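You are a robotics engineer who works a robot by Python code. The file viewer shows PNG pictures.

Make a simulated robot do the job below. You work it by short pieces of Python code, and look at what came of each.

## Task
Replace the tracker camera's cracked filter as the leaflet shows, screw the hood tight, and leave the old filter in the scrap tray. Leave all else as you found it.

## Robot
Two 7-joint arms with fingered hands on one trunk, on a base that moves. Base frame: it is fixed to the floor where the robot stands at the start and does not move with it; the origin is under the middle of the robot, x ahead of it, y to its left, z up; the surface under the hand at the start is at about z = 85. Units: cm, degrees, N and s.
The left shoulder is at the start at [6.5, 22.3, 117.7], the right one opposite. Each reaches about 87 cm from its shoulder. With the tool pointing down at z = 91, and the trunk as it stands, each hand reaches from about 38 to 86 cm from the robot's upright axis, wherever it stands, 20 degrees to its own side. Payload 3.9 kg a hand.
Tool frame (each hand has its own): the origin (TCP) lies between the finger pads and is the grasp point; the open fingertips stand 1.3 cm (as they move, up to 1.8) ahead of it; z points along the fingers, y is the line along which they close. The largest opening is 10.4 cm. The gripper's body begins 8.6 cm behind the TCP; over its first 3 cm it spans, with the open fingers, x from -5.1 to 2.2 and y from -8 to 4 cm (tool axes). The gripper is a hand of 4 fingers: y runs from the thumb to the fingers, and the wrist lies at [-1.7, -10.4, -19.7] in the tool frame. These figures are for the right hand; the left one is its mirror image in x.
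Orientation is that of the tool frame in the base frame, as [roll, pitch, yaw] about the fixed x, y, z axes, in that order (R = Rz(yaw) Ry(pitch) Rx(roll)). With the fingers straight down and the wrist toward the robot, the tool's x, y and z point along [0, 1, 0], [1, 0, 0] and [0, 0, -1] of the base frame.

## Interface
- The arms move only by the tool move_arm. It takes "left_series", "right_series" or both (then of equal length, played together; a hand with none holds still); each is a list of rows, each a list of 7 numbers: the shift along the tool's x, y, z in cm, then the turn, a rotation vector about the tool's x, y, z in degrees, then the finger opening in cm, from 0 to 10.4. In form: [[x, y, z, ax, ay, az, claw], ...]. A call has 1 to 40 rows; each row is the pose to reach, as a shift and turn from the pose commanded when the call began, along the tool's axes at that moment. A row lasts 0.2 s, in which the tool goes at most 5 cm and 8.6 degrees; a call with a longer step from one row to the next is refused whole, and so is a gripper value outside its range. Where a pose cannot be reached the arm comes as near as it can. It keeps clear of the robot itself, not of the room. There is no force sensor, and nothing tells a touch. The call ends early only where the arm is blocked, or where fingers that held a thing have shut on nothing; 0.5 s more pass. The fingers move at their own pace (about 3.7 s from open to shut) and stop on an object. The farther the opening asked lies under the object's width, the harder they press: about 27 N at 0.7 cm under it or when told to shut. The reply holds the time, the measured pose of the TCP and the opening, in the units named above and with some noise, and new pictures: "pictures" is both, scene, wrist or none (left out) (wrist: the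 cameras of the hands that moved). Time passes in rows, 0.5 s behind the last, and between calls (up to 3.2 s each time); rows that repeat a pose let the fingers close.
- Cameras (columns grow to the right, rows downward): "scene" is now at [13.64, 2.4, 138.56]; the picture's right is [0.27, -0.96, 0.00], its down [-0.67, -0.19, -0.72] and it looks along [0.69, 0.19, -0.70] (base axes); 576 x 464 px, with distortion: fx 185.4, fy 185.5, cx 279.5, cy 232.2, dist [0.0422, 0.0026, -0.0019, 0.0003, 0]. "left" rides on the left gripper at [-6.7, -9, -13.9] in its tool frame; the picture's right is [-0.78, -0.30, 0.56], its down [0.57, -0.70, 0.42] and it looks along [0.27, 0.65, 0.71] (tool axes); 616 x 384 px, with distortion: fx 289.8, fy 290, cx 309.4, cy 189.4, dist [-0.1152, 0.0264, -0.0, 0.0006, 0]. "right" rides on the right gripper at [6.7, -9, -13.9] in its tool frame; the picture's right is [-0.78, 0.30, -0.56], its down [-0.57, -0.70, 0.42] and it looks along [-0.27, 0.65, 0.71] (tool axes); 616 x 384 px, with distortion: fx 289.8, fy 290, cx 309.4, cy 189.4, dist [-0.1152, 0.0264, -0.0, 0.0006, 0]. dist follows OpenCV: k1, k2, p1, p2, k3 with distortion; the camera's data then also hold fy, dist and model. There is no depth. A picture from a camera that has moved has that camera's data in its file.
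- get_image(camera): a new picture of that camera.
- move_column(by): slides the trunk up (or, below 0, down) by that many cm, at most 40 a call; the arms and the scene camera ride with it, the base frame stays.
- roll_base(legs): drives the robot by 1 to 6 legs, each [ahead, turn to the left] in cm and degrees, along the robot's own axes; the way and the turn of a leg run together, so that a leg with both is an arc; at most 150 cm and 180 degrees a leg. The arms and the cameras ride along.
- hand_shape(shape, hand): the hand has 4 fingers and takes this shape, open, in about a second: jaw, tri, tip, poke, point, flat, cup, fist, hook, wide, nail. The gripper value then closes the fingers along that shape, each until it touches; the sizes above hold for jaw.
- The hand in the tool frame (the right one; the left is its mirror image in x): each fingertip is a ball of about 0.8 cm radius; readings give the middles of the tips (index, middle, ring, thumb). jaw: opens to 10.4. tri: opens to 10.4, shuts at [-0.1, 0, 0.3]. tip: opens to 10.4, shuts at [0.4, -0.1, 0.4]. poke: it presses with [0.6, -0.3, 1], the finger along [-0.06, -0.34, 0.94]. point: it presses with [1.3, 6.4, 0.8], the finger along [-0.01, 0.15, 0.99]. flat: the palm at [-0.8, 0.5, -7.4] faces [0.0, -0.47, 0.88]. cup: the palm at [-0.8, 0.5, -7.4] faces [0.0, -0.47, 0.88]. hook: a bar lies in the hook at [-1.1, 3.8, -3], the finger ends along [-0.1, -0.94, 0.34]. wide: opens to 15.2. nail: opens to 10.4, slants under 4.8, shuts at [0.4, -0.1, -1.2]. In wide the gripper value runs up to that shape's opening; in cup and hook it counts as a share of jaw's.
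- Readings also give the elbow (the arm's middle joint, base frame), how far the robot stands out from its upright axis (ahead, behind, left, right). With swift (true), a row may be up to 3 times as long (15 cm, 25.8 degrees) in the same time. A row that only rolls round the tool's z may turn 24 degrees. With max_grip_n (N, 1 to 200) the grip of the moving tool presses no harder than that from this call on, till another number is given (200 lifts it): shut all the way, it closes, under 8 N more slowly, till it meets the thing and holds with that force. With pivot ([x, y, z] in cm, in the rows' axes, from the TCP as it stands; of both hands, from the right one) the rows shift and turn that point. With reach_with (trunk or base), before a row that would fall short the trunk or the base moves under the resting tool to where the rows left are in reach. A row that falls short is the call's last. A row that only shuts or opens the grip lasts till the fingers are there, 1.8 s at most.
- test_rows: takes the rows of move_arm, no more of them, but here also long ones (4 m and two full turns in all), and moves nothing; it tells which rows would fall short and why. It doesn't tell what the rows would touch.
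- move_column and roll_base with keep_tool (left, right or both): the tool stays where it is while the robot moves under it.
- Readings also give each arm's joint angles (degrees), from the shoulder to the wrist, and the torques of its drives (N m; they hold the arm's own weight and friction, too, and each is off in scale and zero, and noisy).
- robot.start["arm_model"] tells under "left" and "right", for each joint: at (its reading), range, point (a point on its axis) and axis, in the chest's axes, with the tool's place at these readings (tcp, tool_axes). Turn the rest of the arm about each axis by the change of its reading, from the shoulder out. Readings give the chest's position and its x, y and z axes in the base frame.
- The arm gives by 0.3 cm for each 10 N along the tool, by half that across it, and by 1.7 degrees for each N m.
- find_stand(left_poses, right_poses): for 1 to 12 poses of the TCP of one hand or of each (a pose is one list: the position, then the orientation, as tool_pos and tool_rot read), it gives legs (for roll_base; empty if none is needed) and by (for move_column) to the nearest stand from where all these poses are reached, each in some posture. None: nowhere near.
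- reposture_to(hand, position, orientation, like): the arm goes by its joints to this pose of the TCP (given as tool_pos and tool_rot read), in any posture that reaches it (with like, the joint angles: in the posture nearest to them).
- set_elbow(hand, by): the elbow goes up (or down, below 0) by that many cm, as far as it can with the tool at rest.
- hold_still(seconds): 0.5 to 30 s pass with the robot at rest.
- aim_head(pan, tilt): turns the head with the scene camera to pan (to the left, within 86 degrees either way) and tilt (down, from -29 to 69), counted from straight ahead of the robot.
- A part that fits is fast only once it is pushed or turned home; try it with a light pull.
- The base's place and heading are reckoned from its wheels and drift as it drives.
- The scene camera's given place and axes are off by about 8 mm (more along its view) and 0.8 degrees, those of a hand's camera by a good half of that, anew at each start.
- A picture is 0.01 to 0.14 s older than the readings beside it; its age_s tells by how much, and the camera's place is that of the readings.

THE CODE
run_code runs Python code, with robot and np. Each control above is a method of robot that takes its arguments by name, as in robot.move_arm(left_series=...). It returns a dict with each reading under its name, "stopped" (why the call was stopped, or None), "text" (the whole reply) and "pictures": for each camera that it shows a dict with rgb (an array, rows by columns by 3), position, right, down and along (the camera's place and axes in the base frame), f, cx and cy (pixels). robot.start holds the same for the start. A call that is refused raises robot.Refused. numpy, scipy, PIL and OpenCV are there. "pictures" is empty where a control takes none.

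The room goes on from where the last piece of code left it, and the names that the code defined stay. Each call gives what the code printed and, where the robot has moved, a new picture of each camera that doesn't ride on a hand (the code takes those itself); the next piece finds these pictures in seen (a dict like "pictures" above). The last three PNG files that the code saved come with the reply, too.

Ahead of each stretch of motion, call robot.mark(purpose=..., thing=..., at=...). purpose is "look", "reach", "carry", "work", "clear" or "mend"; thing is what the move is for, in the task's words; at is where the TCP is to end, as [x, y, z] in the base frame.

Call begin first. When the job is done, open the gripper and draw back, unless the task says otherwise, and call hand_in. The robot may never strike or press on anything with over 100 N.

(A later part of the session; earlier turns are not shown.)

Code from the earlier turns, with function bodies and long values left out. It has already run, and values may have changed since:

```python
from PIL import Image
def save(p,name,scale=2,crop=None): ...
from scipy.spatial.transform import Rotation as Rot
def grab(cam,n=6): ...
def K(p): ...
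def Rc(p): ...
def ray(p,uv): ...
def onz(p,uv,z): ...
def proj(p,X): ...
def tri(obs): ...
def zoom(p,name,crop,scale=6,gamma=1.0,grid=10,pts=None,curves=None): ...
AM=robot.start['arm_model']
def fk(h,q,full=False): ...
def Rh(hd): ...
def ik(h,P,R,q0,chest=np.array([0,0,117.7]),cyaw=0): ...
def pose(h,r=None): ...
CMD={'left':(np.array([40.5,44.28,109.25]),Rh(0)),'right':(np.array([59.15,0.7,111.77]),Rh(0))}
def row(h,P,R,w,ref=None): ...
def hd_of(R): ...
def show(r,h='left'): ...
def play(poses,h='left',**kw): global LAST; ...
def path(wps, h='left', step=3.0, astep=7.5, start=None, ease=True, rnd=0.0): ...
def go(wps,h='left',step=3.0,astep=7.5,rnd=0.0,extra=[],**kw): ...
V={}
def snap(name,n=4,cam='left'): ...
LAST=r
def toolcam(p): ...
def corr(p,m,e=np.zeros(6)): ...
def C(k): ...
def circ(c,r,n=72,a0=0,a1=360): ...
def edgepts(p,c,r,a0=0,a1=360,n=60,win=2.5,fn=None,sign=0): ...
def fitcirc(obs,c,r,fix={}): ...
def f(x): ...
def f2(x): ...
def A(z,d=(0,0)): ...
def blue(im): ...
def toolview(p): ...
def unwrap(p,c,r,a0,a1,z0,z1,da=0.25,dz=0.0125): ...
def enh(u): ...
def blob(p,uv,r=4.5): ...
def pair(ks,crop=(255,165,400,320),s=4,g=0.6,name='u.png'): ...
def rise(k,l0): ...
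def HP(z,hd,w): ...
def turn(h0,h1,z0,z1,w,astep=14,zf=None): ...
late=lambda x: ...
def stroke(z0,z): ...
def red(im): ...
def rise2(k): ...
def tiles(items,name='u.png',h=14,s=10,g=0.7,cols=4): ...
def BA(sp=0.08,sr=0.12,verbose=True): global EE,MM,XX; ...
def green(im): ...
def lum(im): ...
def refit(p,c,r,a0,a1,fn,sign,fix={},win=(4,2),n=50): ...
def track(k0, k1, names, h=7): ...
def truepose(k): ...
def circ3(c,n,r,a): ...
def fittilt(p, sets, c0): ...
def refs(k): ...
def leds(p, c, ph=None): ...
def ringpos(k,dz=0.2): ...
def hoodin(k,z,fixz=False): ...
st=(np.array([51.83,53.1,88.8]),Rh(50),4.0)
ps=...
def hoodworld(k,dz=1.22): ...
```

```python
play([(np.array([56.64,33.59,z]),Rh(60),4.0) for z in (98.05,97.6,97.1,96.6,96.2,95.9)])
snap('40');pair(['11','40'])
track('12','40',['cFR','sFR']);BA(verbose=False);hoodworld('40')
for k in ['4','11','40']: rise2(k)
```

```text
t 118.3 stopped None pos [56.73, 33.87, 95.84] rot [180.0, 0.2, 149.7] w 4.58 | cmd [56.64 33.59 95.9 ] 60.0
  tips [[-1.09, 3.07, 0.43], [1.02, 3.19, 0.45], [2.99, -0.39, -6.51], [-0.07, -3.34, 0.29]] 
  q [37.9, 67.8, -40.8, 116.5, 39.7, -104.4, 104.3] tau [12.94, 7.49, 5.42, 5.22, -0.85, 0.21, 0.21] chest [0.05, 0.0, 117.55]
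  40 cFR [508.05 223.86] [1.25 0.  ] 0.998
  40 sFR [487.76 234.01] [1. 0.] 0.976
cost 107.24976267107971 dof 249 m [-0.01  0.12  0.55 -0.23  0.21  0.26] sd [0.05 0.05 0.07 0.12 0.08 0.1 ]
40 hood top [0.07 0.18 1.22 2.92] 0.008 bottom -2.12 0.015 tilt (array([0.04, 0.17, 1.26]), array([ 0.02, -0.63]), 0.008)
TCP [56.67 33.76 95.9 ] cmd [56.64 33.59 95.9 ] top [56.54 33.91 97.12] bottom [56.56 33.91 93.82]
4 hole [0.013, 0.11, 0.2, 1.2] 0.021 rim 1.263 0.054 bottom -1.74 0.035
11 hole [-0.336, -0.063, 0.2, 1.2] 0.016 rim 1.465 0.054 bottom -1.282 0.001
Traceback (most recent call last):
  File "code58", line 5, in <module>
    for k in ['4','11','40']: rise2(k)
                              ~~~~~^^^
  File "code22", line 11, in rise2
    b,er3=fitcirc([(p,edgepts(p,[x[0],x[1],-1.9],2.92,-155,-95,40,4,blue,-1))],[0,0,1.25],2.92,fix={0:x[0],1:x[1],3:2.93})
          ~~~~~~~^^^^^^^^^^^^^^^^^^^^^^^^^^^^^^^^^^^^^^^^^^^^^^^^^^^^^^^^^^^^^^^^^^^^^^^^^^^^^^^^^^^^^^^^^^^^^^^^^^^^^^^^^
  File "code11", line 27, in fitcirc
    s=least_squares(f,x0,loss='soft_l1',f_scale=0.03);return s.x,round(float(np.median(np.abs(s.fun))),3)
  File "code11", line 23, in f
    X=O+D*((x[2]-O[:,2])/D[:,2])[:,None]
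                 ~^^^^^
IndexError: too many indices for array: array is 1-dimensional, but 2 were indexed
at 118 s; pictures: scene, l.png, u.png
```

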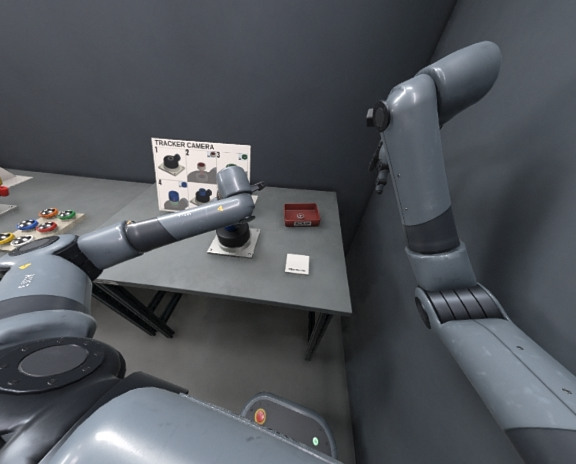

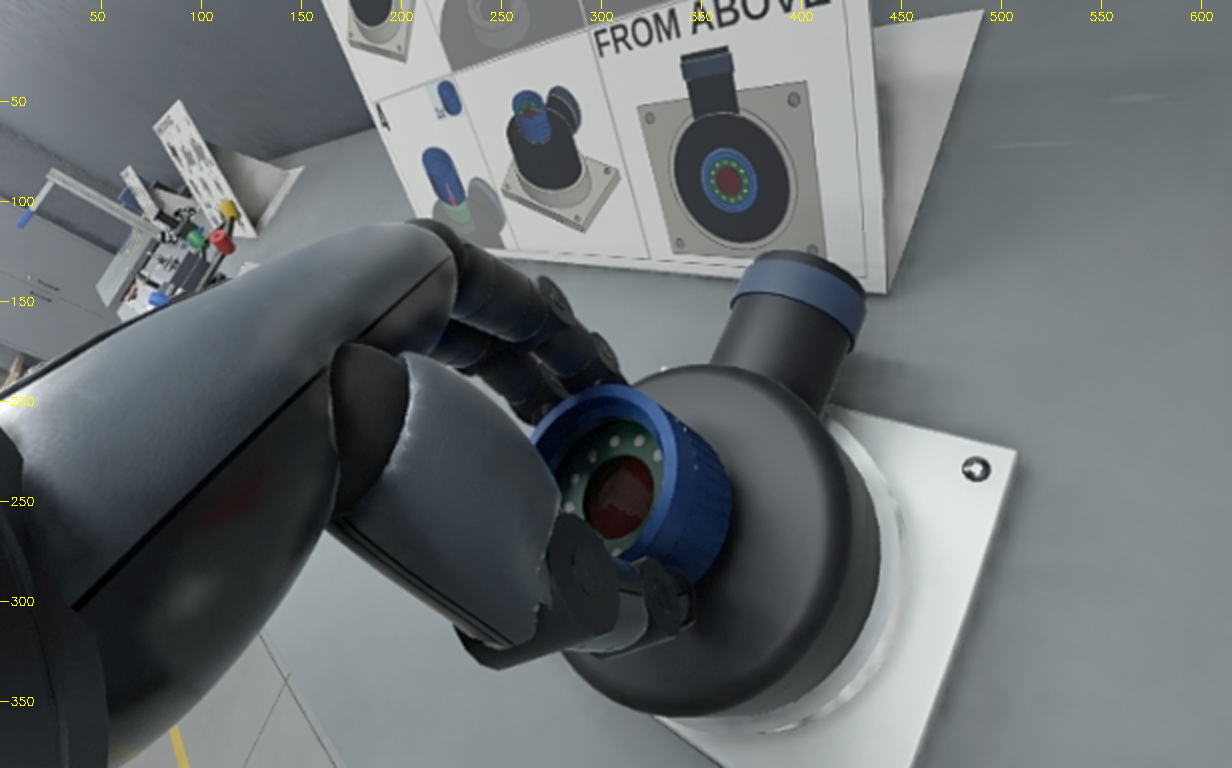

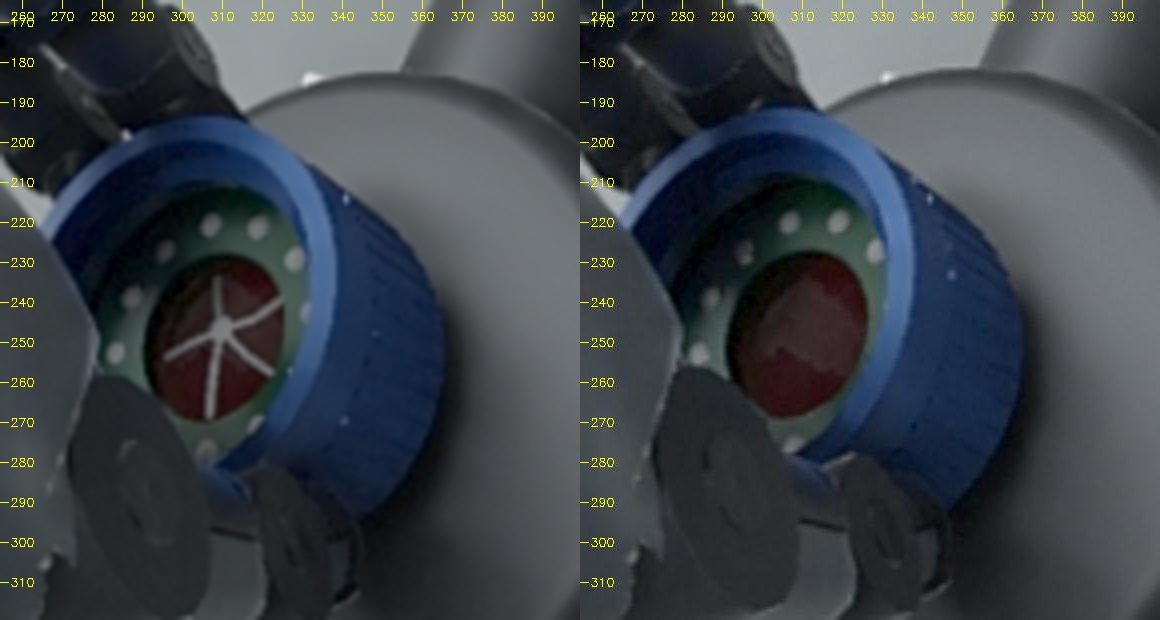

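```python
AX=np.array([56.60,33.78])
robot.mark(purpose='work',thing='hood',at=list(A(95.6)))
ps=[HP(95.78,60,4.0)]+turn(60,-100,95.78,95.7,4.0,12)
play(ps);snap('41');pair(['3','41'])
def height(k):
    p=toolview(V[k])
    x=np.array([0,0.1,-3.0,6.0])
    for w in (7,3,2):
        e=edgepts(p,x[:3],x[3],-75,-15,40,w,lum,1);e2=edgepts(p,x[:3],x[3],150,175,20,w,lum,1)
        x,er=fitcirc([(p,np.r_[e,e2])],x[:3],x[3],fix={2:-3.0,3:5.95})
    out=[]
    for z,a0,a1 in [(1.4,-70,20),(-1.9,-155,-95)]:
        y=np.r_[0.03,0.15,z,2.93]
        e=edgepts(p,y[:3],2.93,a0,a1,40,6,blue,-1)
        y,er2=fitcirc([(p,e)],y[:3],2.93,fix={0:x[0],1:x[1],3:2.93});out+=[round(y[2],3),er2]
    print(k,'body',x,er,'rim/bottom',out)
    try:
        l=leds(p,[0,0.1,0.2]);x,er=fitcirc([(p,l)],[0,0,0.2],1.75,fix={2:0.2,3:1.75});out=[]
        for z,a0,a1 in [(1.4,-70,20),(-1.9,-155,-95)]:
            e=edgepts(p,[0.03,0.15,z],2.93,a0,a1,40,6,blue,-1)
            y,er2=fitcirc([(p,e)],[0,0,z],2.93,fix={0:x[0],1:x[1],3:2.93});out+=[round(y[2],3),er2]
        print('   leds',len(l),x,er,out)
    except Exception as ex: print('   no leds')
for k in ['3','6','41']: height(k)
```

```text
t 121.8 stopped None pos [56.56, 33.73, 95.73] rot [179.8, -0.2, -9.9] w 4.57 | cmd [56.46 33.8  95.7 ] -100.0
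  tips [[-1.09, 3.07, 0.43], [1.02, 3.19, 0.45], [2.99, -0.39, -6.51], [0.04, -3.41, 0.26]] 
  q [46.2, 66.1, -30.3, 79.7, 112.1, -95.8, -78.4] tau [14.52, 8.91, 4.33, 3.71, -0.45, 0.11, 0.13] chest [-0.02, -0.09, 117.53]
3 body [ 0.12  0.28 -3.    5.95] 0.01 rim/bottom [np.float64(1.29), 0.015, np.float64(-1.977), 0.005]
   leds 7 [0.19 0.28 0.2  1.75] 0.007 [np.float64(1.21), 0.008, np.float64(-2.078), 0.006]
6 body [ 0.05  0.23 -3.    5.95] 0.012 rim/bottom [np.float64(1.317), 0.018, np.float64(-1.914), 0.006]
   leds 7 [0.11 0.24 0.2  1.75] 0.015 [np.float64(1.25), 0.012, np.float64(-2.006), 0.005]
41 body [-0.26  0.15 -3.    5.95] 0.009 rim/bottom [np.float64(1.604), 0.039, np.float64(-1.591), 0.021]
   leds 8 [-0.16  0.13  0.2   1.75] 0.024 [np.float64(1.48), 0.009, np.float64(-1.675), 0.007]
at 122 s; pictures: scene, l.png, u.png
```

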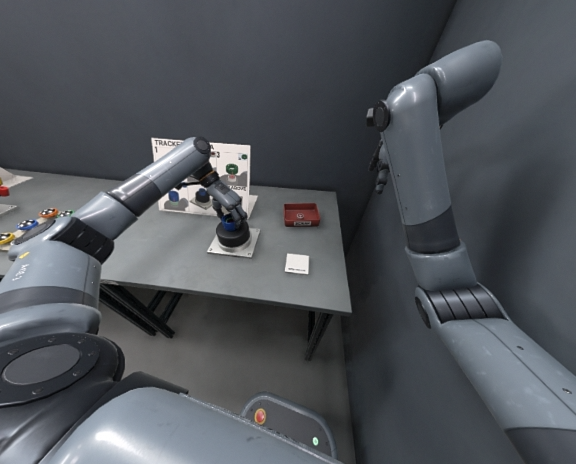

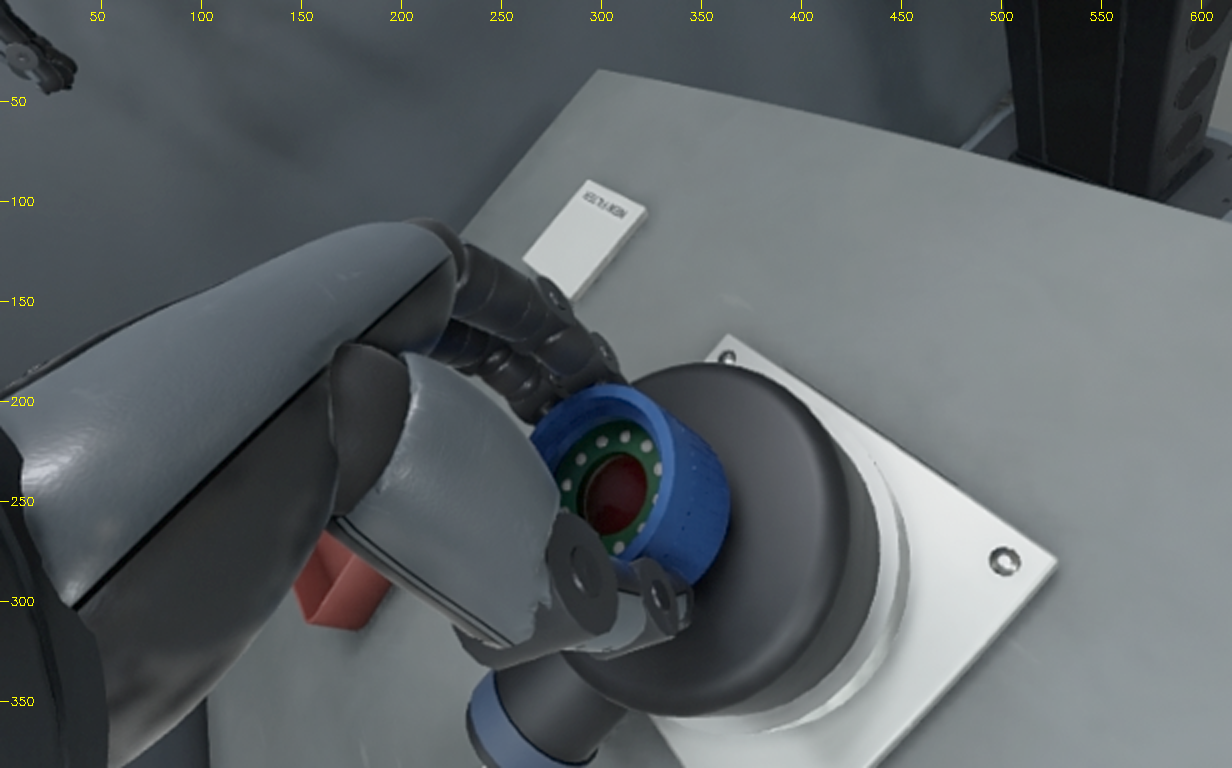

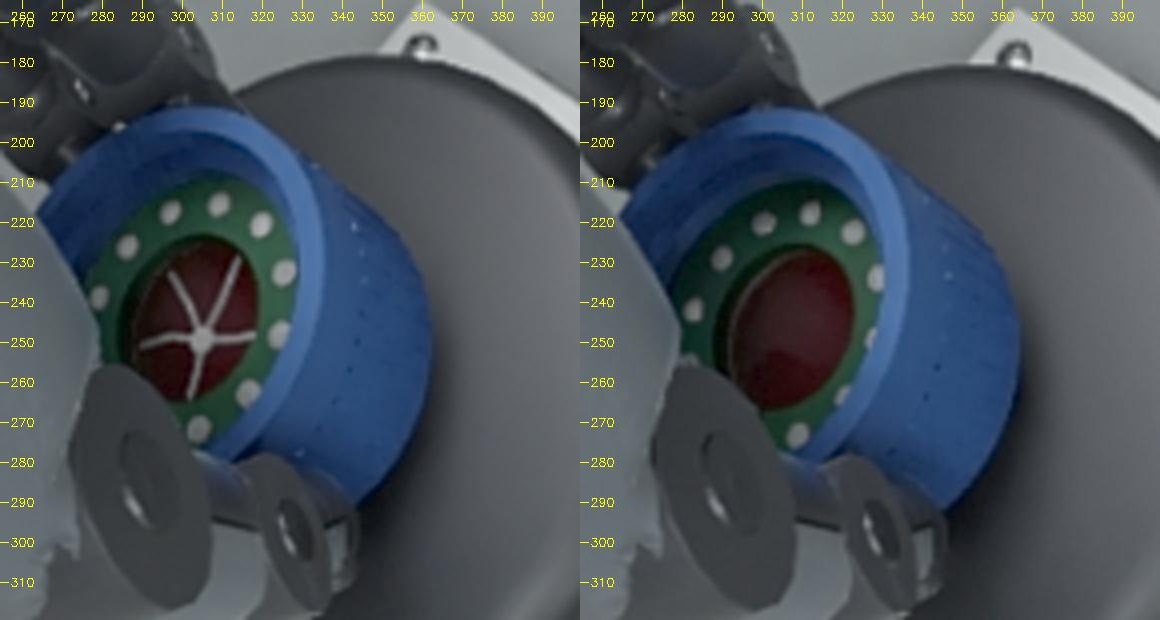

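```python
def tight(z0,z,h1=-100,astep=14,down=0.15):
    return [HP(z0,-100,6.8)]+turn(-100,60,z0,z,6.8,20)+[HP(z,60,4.0)]*2+turn(60,h1,z,z-down,4.0,astep)
play(tight(95.7,95.85));snap('42');pair(['41','42']);height('42')
```

```text
t 129.0 stopped None pos [56.56, 33.75, 95.51] rot [179.9, 0.0, -10.3] w 4.55 | cmd [56.46 33.8  95.7 ] -100.0
  tips [[-0.96, 3.2, 0.46], [1.08, 3.17, 0.36], [3.0, -0.4, -6.45], [0.04, -3.41, 0.26]] 
  q [47.0, 66.7, -32.1, 79.3, 113.2, -95.2, -79.3] tau [16.38, 9.85, 5.3, 3.17, -0.65, 0.06, 0.14] chest [0.06, -0.17, 117.8]
42 body [-0.13  0.15 -3.    5.95] 0.016 rim/bottom [np.float64(1.569), 0.024, np.float64(-1.662), 0.011]
   leds 6 [0.01 0.16 0.2  1.75] 0.009 [np.float64(1.419), 0.006, np.float64(-1.852), 0.006]
at 129 s; pictures: scene, l.png, u.png
```

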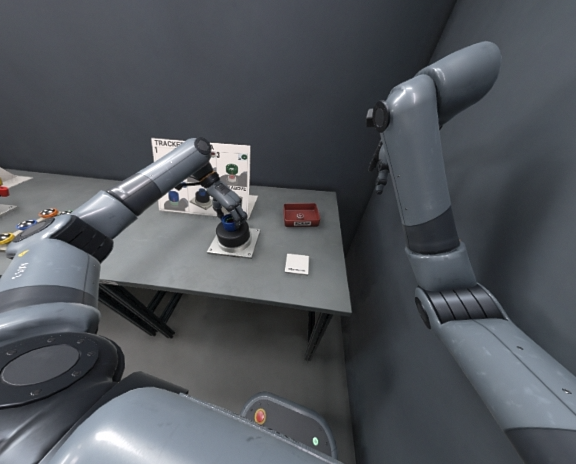

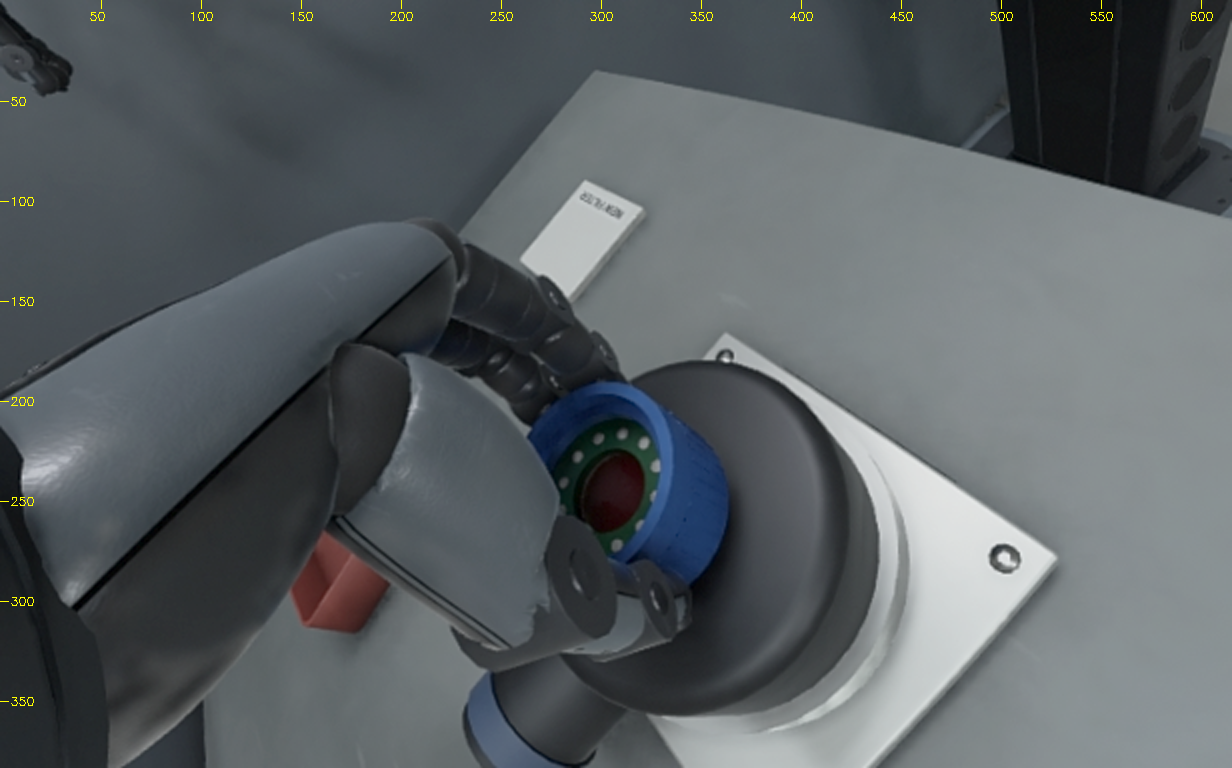

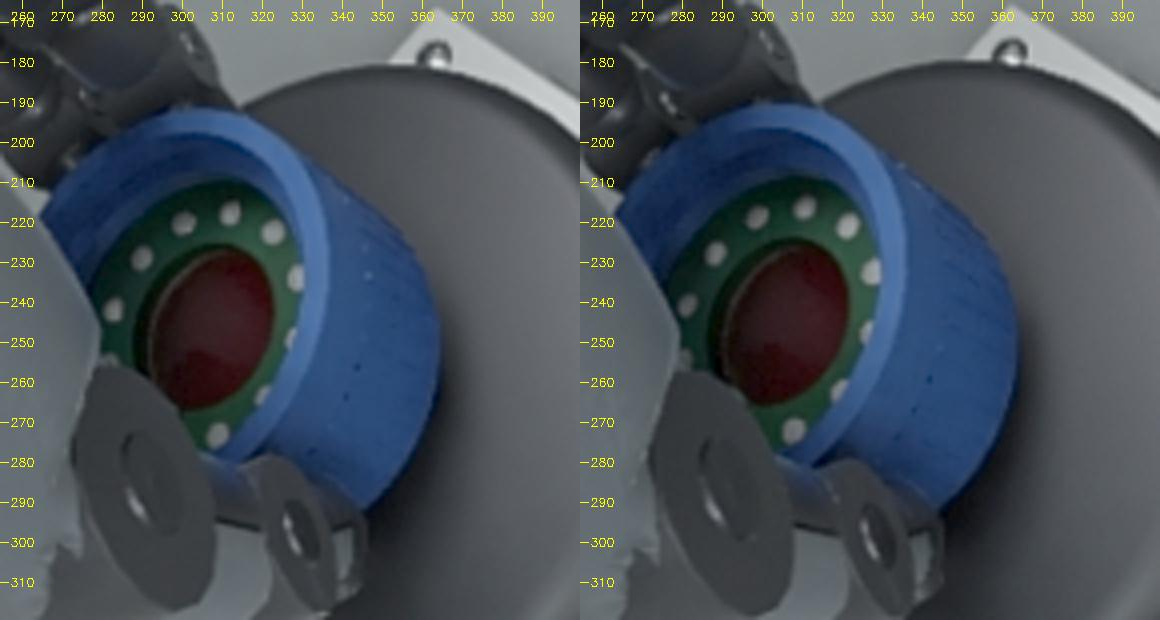

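```python
def hb(k):
    p=toolview(V[k]);x=np.array([0,0.1,-3.0,6.0])
    for w in (7,3,2):
        e=edgepts(p,x[:3],x[3],-75,-15,40,w,lum,1);e2=edgepts(p,x[:3],x[3],150,175,20,w,lum,1)
        x,er=fitcirc([(p,np.r_[e,e2])],x[:3],x[3],fix={2:-3.0,3:5.95})
    e=edgepts(p,[0.03,0.15,-1.9],2.93,-155,-95,40,6,blue,-1)
    return fitcirc([(p,e)],[0,0,-1.9],2.93,fix={0:x[0],1:x[1],3:2.93})[0][2]
h0=hb('3');prev=hb('42')-h0
for k,z in [('43',95.83),('44',95.78),('45',95.74)]:
    r=play(tight(CMD['left'][0][2],z,down=0.1));snap(k);h=hb(k)-h0;print(k,'above tight',round(h,3))
    if r['stopped'] or h>prev-0.02 or abs(r['left_tool_rot'][2]+10)>1: break
    prev=h
pair(['3',k])
```

```text
t 136.3 stopped None pos [56.5, 33.74, 95.74] rot [179.6, -0.2, -10.0] w 4.56 | cmd [56.46 33.8  95.73] -100.0
  tips [[-0.96, 3.2, 0.46], [1.13, 3.15, 0.38], [2.95, -0.36, -6.45], [0.15, -3.29, 0.29]] 
  q [46.6, 66.7, -31.5, 79.6, 113.1, -95.2, -79.1] tau [15.77, 8.33, 4.71, 4.9, 0.12, -0.18, 0.42] chest [0.11, 0.03, 117.66]
43 above tight 0.301
at 136 s; pictures: scene, l.png, u.png
```

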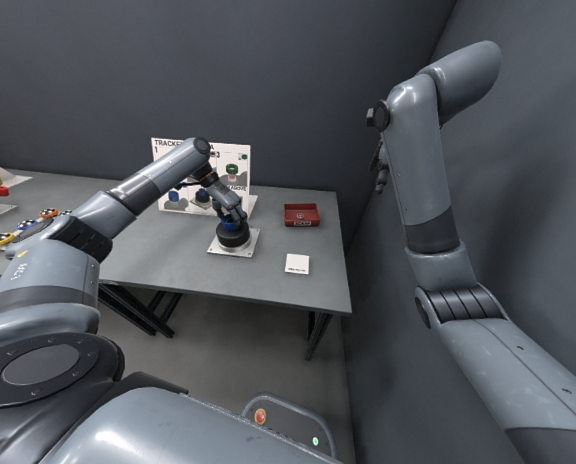

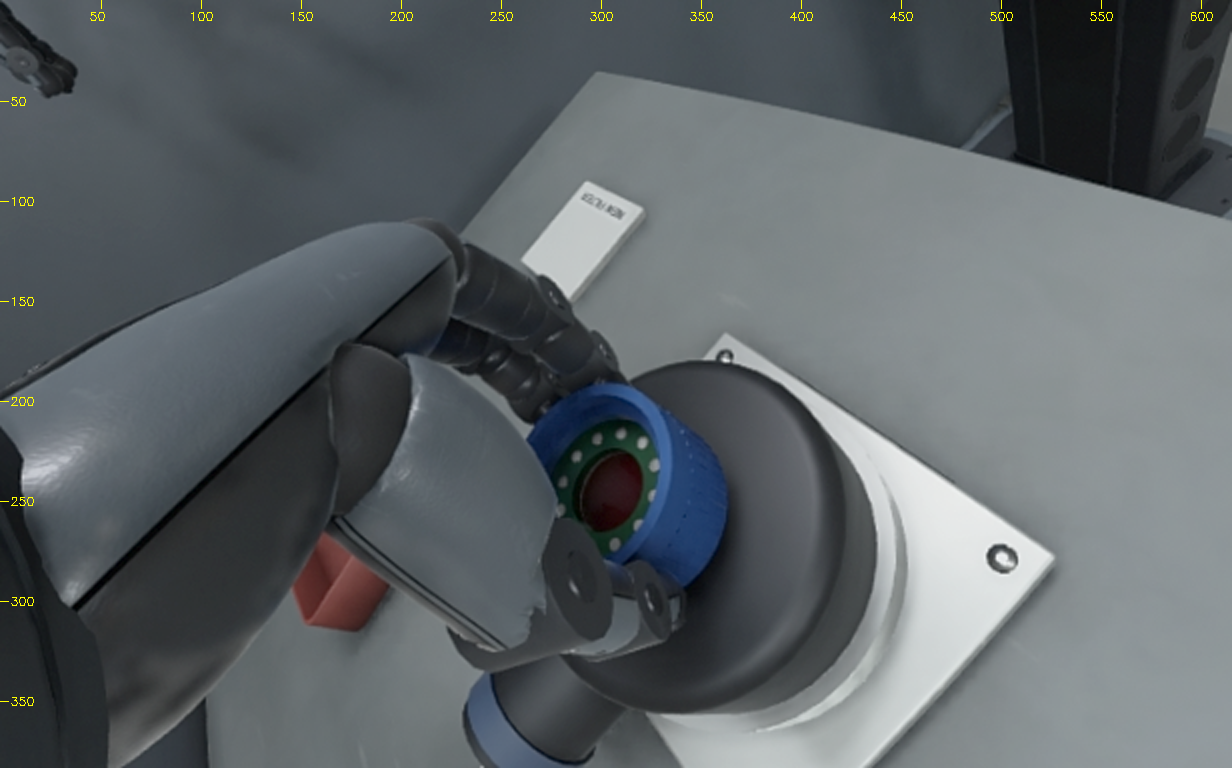

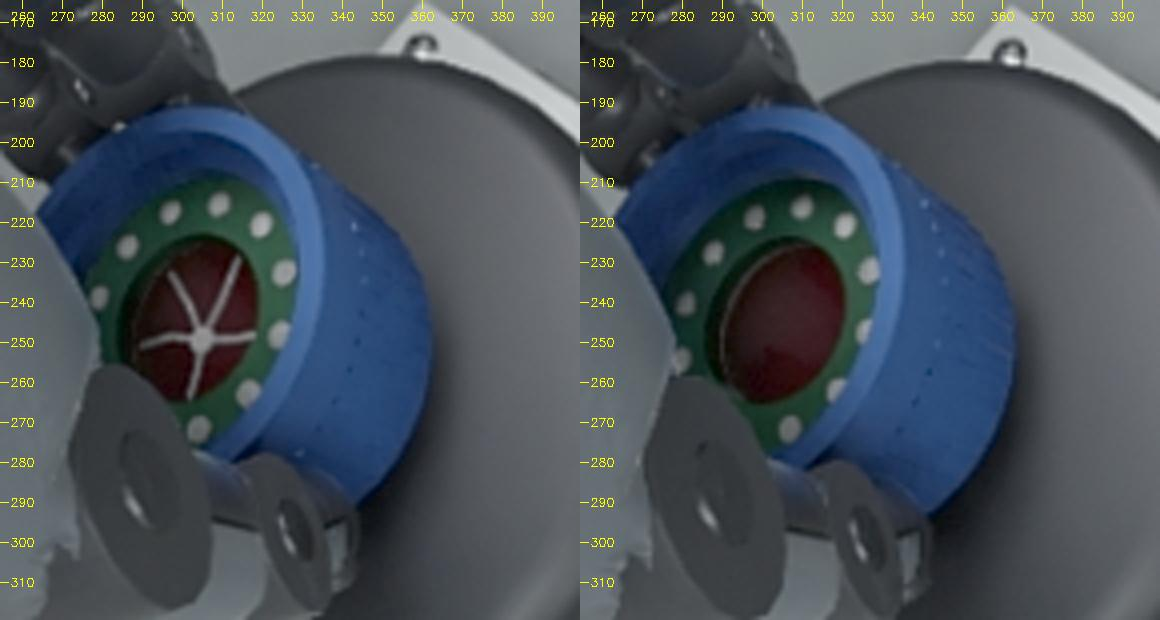

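```python
for k in ['3','6','41','42','43']: height(k)
def hb2(k,show=False):
    p=toolview(V[k]);x=np.array([0,0.1,-3.0,6.0])
    for w in (7,3,2):
        e=np.r_[edgepts(p,x[:3],x[3],-80,-12,60,w,lum,1),edgepts(p,x[:3],x[3],140,175,30,w,lum,1)]
        x,er=fitcirc([(p,e)],x[:3],x[3],fix={2:-3.0,3:5.95})
    c=[0.05,0.17]
    e1=edgepts(p,[*c,1.25],2.92,-65,15,40,5,blue,-1);e2=edgepts(p,[*c,1.25],2.92,-165,-90,30,3,lambda im:im.sum(2),-1);eb=edgepts(p,[*c,-2.05],2.93,-155,-95,40,5,blue,-1)
    t,tl,er2=fittilt(p,[(np.r_[e1,e2],2.92,0),(eb,2.93,-3.38)],[*c,1.25])
    y,er3=fitcirc([(p,np.r_[e1,e2])],[*c,1.25],2.92,fix={2:1.25,3:2.92});b,er4=fitcirc([(p,eb)],[*c,-2.1],2.92,fix={2:-2.1,3:2.93})
    print(k,'body',x[:2],'top-body',y[:2]-x[:2],'bot-body',b[:2]-x[:2],'tilt',tl,er,er2)
    if show: zoom(V[k],'l1.png',(250,160,450,370),5,0.6,curves=[e,e1,e2,eb])
for k in ['3','6','41','42','43']: hb2(k,k=='43')
for k in ['4','5','7','8','9','10','11','40']: hb2(k);print('    hb',round(hb(k)-h0,3))
pair(['41','42','43'],(260,180,380,310),4)
```

```text
3 body [ 0.12  0.28 -3.    5.95] 0.01 rim/bottom [np.float64(1.29), 0.015, np.float64(-1.977), 0.005]
   leds 7 [0.19 0.28 0.2  1.75] 0.007 [np.float64(1.21), 0.008, np.float64(-2.078), 0.006]
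6 body [ 0.05  0.23 -3.    5.95] 0.012 rim/bottom [np.float64(1.317), 0.018, np.float64(-1.914), 0.006]
   leds 7 [0.11 0.24 0.2  1.75] 0.015 [np.float64(1.25), 0.012, np.float64(-2.006), 0.005]
41 body [-0.26  0.15 -3.    5.95] 0.009 rim/bottom [np.float64(1.604), 0.039, np.float64(-1.591), 0.021]
   leds 8 [-0.16  0.13  0.2   1.75] 0.024 [np.float64(1.48), 0.009, np.float64(-1.675), 0.007]
42 body [-0.13  0.15 -3.    5.95] 0.016 rim/bottom [np.float64(1.569), 0.024, np.float64(-1.662), 0.011]
   leds 6 [0.01 0.16 0.2  1.75] 0.009 [np.float64(1.419), 0.006, np.float64(-1.852), 0.006]
43 body [-0.1   0.2  -3.    5.95] 0.011 rim/bottom [np.float64(1.503), 0.03, np.float64(-1.676), 0.019]
   leds 9 [0.06 0.21 0.2  1.75] 0.03 [np.float64(1.326), 0.008, np.float64(-1.891), 0.005]
3 body [0.13 0.28] top-body [ 0.03 -0.01] bot-body [0.04 0.04] tilt [ 0.05 -0.88] 0.015 0.007
6 body [0.05 0.22] top-body [0.09 0.03] bot-body [0.09 0.05] tilt [ 0.22 -0.51] 0.011 0.008
41 body [-0.27  0.14] top-body [0.34 0.09] bot-body [0.31 0.09] tilt [ 0.2  -0.19] 0.013 0.007
42 body [-0.14  0.14] top-body [0.31 0.08] bot-body [0.24 0.1 ] tilt [ 0.33 -0.3 ] 0.013 0.008
43 body [-0.12  0.19] top-body [0.27 0.08] bot-body [0.26 0.09] tilt [ 0.39 -0.24] 0.009 0.007
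4 body [0.01 0.34] top-body [ 0.03 -0.1 ] bot-body [ 0.06 -0.04] tilt [-0.09 -1.22] 0.016 0.008
    hb -0.126
5 body [-0.01  0.32] top-body [ 0.01 -0.1 ] bot-body [ 0.05 -0.05] tilt [-0.25 -0.97] 0.017 0.008
    hb -0.162
7 body [-0.05  0.23] top-body [ 0.09 -0.06] bot-body [ 0.11 -0.03] tilt [-0.1  -0.58] 0.022 0.009
    hb -0.07
8 body [-0.21  0.25] top-body [ 0.12 -0.06] bot-body [ 0.13 -0.02] tilt [-0.01 -0.76] 0.014 0.01
    hb -0.101
9 body [-0.24  0.29] top-body [ 0.2  -0.03] bot-body [ 0.24 -0.01] tilt [-0.41 -0.25] 0.016 0.006
    hb 0.052
10 body [-0.41  0.29] top-body [ 0.3  -0.02] bot-body [0.34 0.01] tilt [-0.02 -0.55] 0.013 0.009
    hb 0.238
11 body [-0.4   0.21] top-body [ 0.3  -0.01] bot-body [ 0.35 -0.01] tilt [-0.37 -0.17] 0.017 0.007
    hb 0.269
40 body [-0.33  0.18] top-body [ 0.37 -0.02] bot-body [0.34 0.02] tilt [ 0.06 -0.7 ] 0.017 0.007
    hb 0.297
at 136 s; pictures: l1.png, u.png
```

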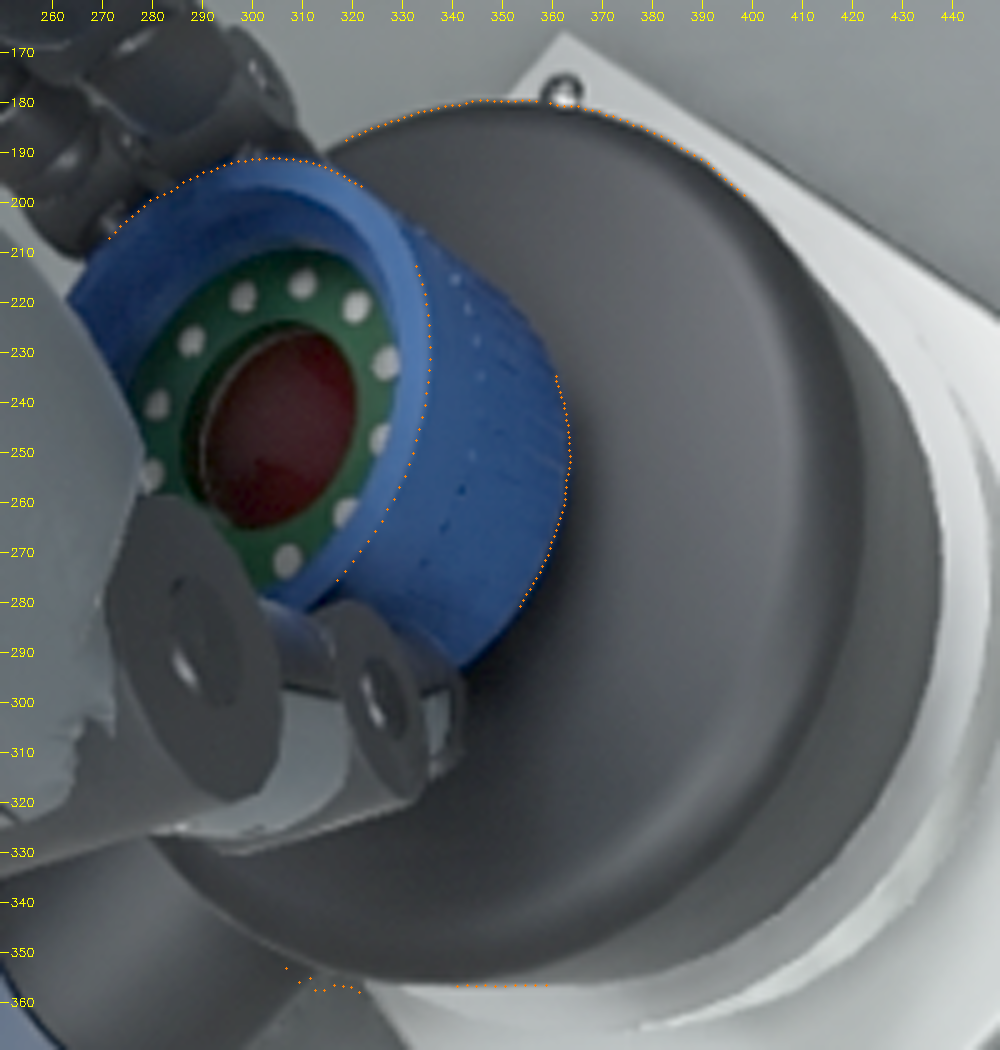

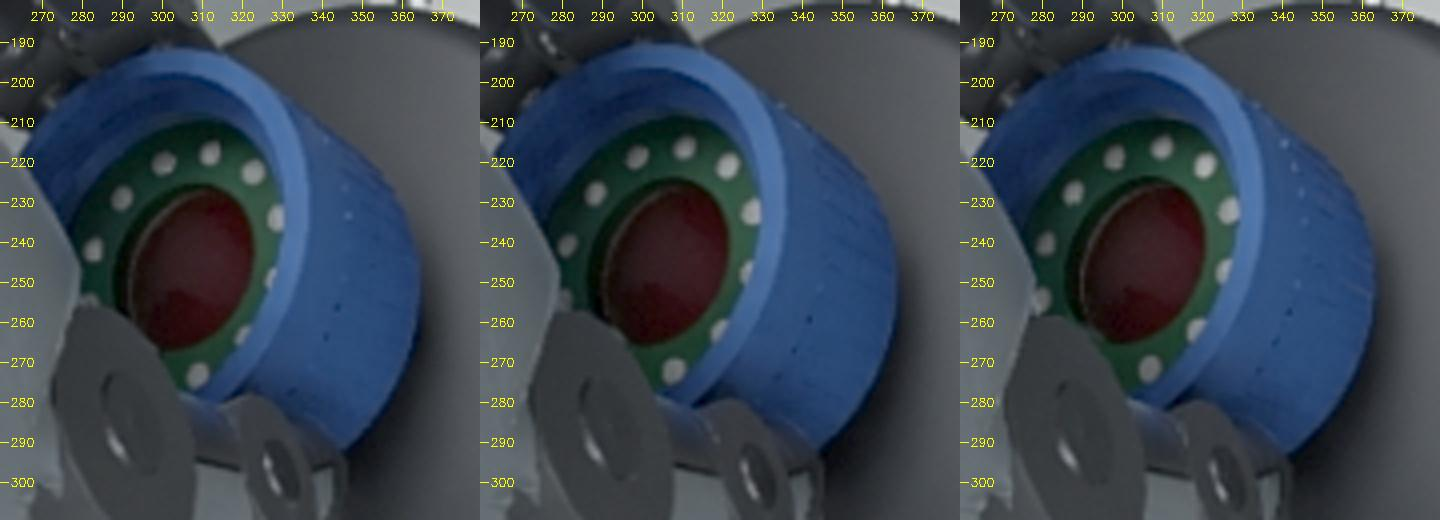

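```python
for k,z in [('44',95.8),('45',95.75),('46',95.7)]:
    r=play(tight(CMD['left'][0][2],z,down=0.1));snap(k);height(k);hb2(k)
    if r['stopped'] or abs(r['left_tool_rot'][2]+10)>0.8 or r['left_joint torques'][6]<-0.15: break
pair(['3',k])
```

```text
t 143.6 stopped None pos [56.59, 33.79, 95.49] rot [-179.9, -0.1, -10.2] w 4.54 | cmd [56.46 33.8  95.7 ] -100.0
  tips [[-0.96, 3.2, 0.46], [1.12, 3.25, 0.41], [2.92, -0.44, -6.53], [0.04, -3.32, 0.31]] 
  q [46.7, 66.7, -31.6, 79.7, 112.8, -95.3, -79.0] tau [15.52, 9.3, 4.87, 3.93, -0.27, -0.16, 0.24] chest [0.07, -0.02, 117.63]
44 body [ 0.    0.17 -3.    5.95] 0.013 rim/bottom [np.float64(1.416), 0.012, np.float64(-1.838), 0.004]
   leds 9 [0.12 0.19 0.2  1.75] 0.024 [np.float64(1.288), 0.005, np.float64(-2.02), 0.007]
44 body [0.   0.17] top-body [0.16 0.04] bot-body [0.13 0.07] tilt [-0.04 -0.38] 0.012 0.007
t 150.8 stopped None pos [56.61, 33.77, 95.46] rot [179.9, -0.2, -10.4] w 4.51 | cmd [56.46 33.8  95.65] -100.0
  tips [[-0.96, 3.2, 0.46], [1.11, 3.26, 0.38], [3.01, -0.46, -6.39], [0.05, -3.43, 0.35]] 
  q [46.5, 66.3, -31.4, 79.4, 112.7, -95.4, -79.4] tau [15.64, 7.74, 4.57, 5.66, 0.5, -0.14, 0.33] chest [0.13, 0.0, 117.76]
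45 body [-0.02  0.14 -3.    5.95] 0.014 rim/bottom [np.float64(1.378), 0.018, np.float64(-1.853), 0.007]
   leds 8 [0.13 0.18 0.2  1.75] 0.019 [np.float64(1.21), 0.007, np.float64(-2.115), 0.01]
45 body [-0.02  0.13] top-body [0.14 0.05] bot-body [0.12 0.06] tilt [ 0.33 -0.3 ] 0.016 0.009
t 158.1 stopped None pos [56.58, 33.81, 95.44] rot [179.7, 0.0, -10.5] w 4.52 | cmd [56.46 33.8  95.6 ] -100.0
  tips [[-0.96, 3.2, 0.46], [1.11, 3.26, 0.38], [2.99, -0.38, -6.52], [-0.01, -3.23, 0.26]] 
  q [47.0, 66.4, -32.0, 78.9, 113.1, -95.5, -79.5] tau [15.41, 9.56, 4.99, 4.84, -0.12, -0.02, 0.3] chest [0.1, -0.03, 117.52]
46 body [ 0.01  0.19 -3.    5.95] 0.014 rim/bottom [np.float64(1.327), 0.019, np.float64(-1.911), 0.007]
   leds 9 [0.17 0.23 0.2  1.75] 0.008 [np.float64(1.15), 0.005, np.float64(-2.175), 0.009]
46 body [0.02 0.18] top-body [0.1  0.03] bot-body [0.1  0.05] tilt [ 0.42 -0.59] 0.014 0.008
at 158 s; pictures: scene, l.png, u.png
```

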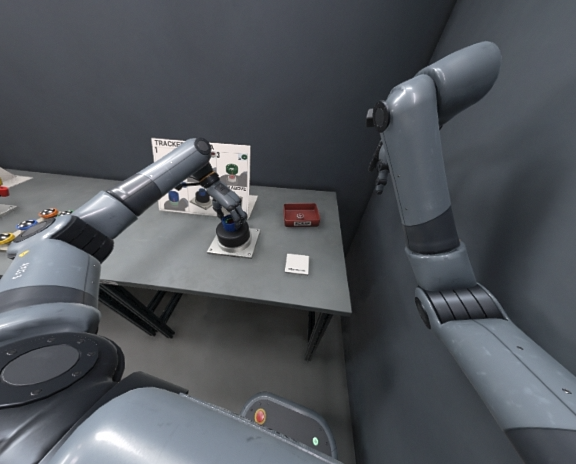

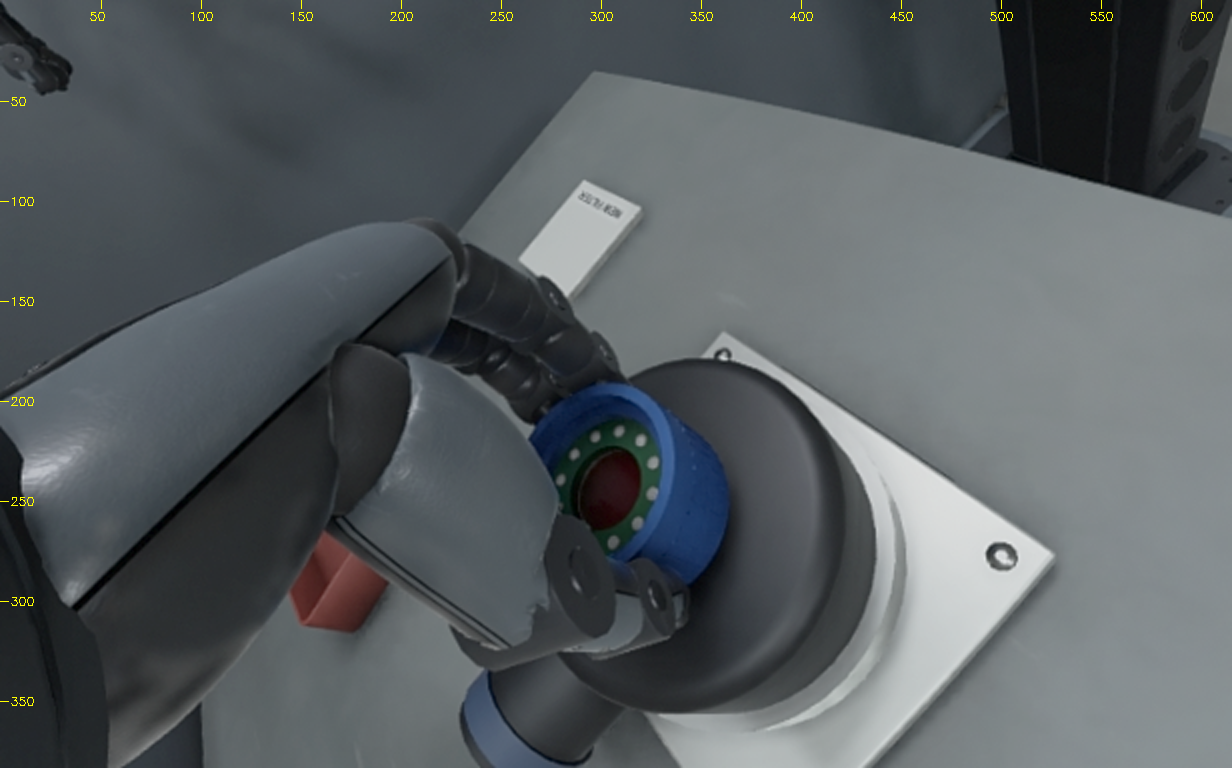

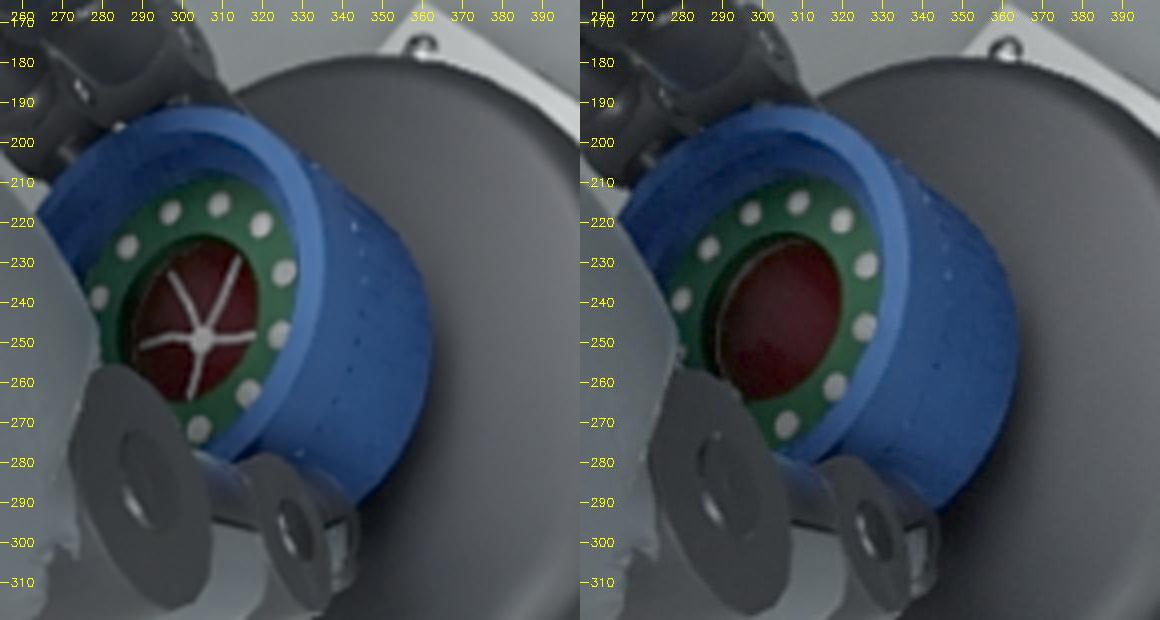

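```python
def wrench(r):
    # least-squares wrench at the TCP from joint torques less a fitted gravity model
    q=np.array(r['left_joint angles']);J=jac(q);tau=np.array(r['left_joint torques'])-grav(q)
    w=np.array([1/0.5,1/0.5,1/0.4,1/0.6,1/0.12,1/0.12,1/0.04])
    f=np.linalg.lstsq(np.r_[w[:,None]*J.T,np.diag([0.1,0.1,0.1,3,3,0.3])],np.r_[w*tau,np.zeros(6)],rcond=None)[0];return f
def frames(q):
    m=AM['left'];R=np.eye(3);t=np.zeros(3);out=[]
    for i in range(7):
        a=np.array(m['axis'][i]);p=np.array(m['point'][i]);pw=R@p+t;aw=R@a
        Ri=Rot.from_rotvec(a*np.radians(q[i]-m['at'][i])).as_matrix();t=t+R@(p-Ri@p);R=R@Ri;out.append((pw/100,aw,R.copy()))
    return out
def jac(q):
    P=fk('left',q)[0]/100;return np.array([np.r_[np.cross(a,P-p),a] for p,a,R in frames(q)]).T
def greg(q):
    F=frames(q);Y=np.zeros((7,35));g=np.array([0,0,9.81])
    for j,(pj,aj,_) in enumerate(F):
        for i in range(j,7):
            pi,_,R=F[i];Y[j,4*i]=aj@np.cross(pi-pj,g)
            for c in range(3): Y[j,4*i+1+c]=aj@np.cross(R[:,c],g)*0.1
        Y[j,28+j]=0.3
    return Y
free=['0','1','2','12','13','16','18','21','23','24','25','26','28','29','32','34','37','39','20','31','36']
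Y=np.vstack([greg(np.array(V[k]['r']['left_joint angles'])) for k in free]);T=np.concatenate([V[k]['r']['left_joint torques'] for k in free])
w=np.tile([2,2,2.5,1.7,8,8,25],len(free));th=np.linalg.lstsq(np.r_[w[:,None]*Y,0.5*np.eye(35)],np.r_[w*T,np.zeros(35)],rcond=None)[0]
grav=lambda q:greg(q)@th
print((Y@th-T).reshape(-1,7).std(0))
for k in ['4','7','8','9','11','41','42','43','44','45','46']: print(k,wrench(V[k]['r']))
play([HP(95.6,-100,6.8)]+turn(-100,60,95.6,95.68,6.8,20)+[HP(95.68,60,4.0)]*2+turn(60,-45,95.68,95.62,4.0,12))
snap('47');print(wrench(LAST))
```

```text
[0.41 0.39 0.23 0.56 0.07 0.07 0.04]
4 [-4.04  2.75  0.99  0.09 -0.17  0.02]
7 [-3.62  2.05  4.85  0.21  0.11  0.13]
8 [-0.91  1.29  5.77 -0.04 -0.09 -0.03]
9 [-0.44  1.42  5.73  0.15  0.17  0.21]
11 [ 2.01 -0.23  7.36  0.17  0.25  0.36]
41 [ 0.92  1.36 -3.    0.05  0.15 -0.15]
42 [ 2.01  2.49  0.21  0.15  0.28 -0.23]
43 [-1.07 -1.3  -0.2   0.35  0.25 -0.05]
44 [-0.17  1.13 -0.49  0.15  0.21 -0.15]
45 [-1.74 -2.63 -0.54  0.28  0.15 -0.12]
46 [-1.13  0.46 -0.27  0.14  0.01  0.02]
t 164.8 stopped None pos [56.71, 33.75, 95.53] rot [179.9, -0.3, 45.0] w 4.55 | cmd [56.5  33.68 95.62] -45.0
  tips [[-0.96, 3.2, 0.46], [1.11, 3.26, 0.38], [2.95, -0.55, -6.45], [0.01, -3.35, 0.33]] 
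  q [30.0, 87.2, -30.5, 108.0, 101.7, -52.8, -21.6] tau [12.83, 9.88, 6.73, 0.83, -0.64, 0.64, 0.11] chest [0.16, -0.02, 117.47]
[ 1.34  2.38  0.68 -0.19  0.28 -0.28]
at 165 s; pictures: scene, l.png
```

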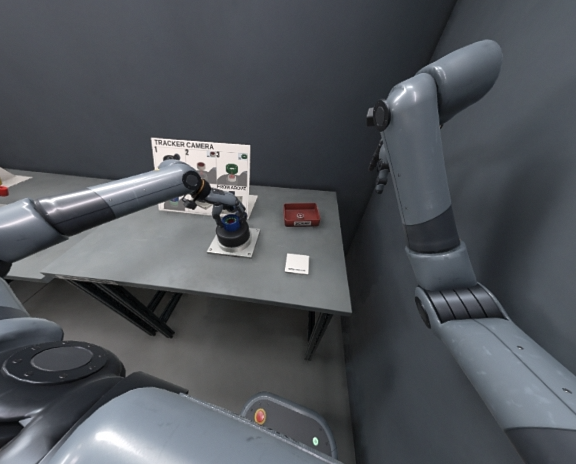

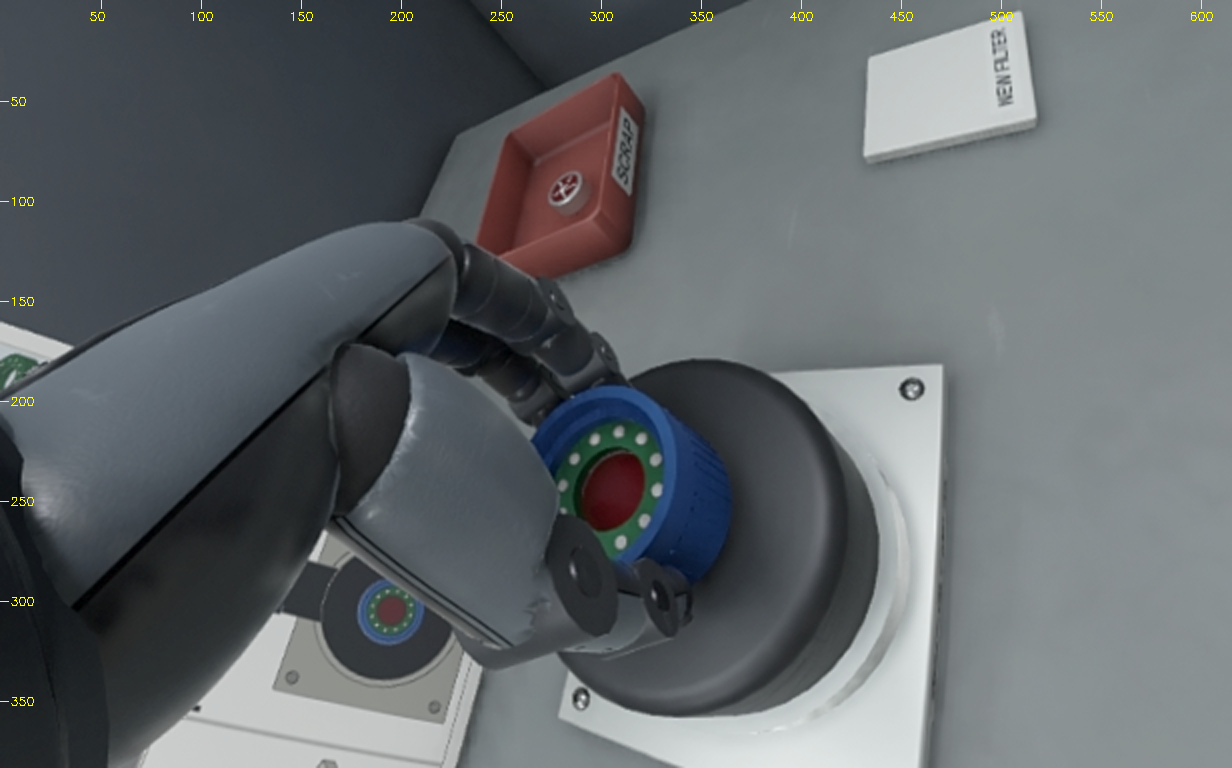

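```python
def knurl(ks):
    us=[]
    for k in ks:
        p=toolview(V[k]);c=[0.05,0.17]
        e1=edgepts(p,[*c,1.25],2.92,-65,15,40,5,blue,-1);e2=edgepts(p,[*c,1.25],2.92,-165,-90,30,3,lambda im:im.sum(2),-1)
        x,er=fitcirc([(p,np.r_[e1,e2])],[*c,1.25],2.92,fix={2:1.25,3:2.92})
        us.append(enh(unwrap(p,x,2.9,-170,-80,x[2]-0.3,x[2]-3.3,da=0.1,dz=0.0125)))
    Image.fromarray(np.vstack(us)).save('u.png')
play(turn(-45,-70,95.62,95.61,4.0,5))
snap('48');print(wrench(LAST));knurl(['47','48']);pair(['47','48'],name='l1.png')
```

```text
t 166.2 stopped None pos [56.52, 33.6, 95.47] rot [-179.9, -0.3, 19.9] w 4.54 | cmd [56.47 33.73 95.61] -70.0
  tips [[-0.96, 3.2, 0.46], [1.11, 3.26, 0.38], [2.95, -0.55, -6.45], [0.01, -3.35, 0.33]] 
  q [36.2, 77.5, -28.9, 95.0, 111.5, -72.0, -51.7] tau [15.0, 10.13, 6.85, 1.97, -0.52, 0.59, 0.05] chest [0.13, -0.04, 117.47]
[ 2.45  2.16  1.2  -0.06  0.29 -0.3 ]
at 166 s; pictures: scene, l.png, u.png, l1.png
```

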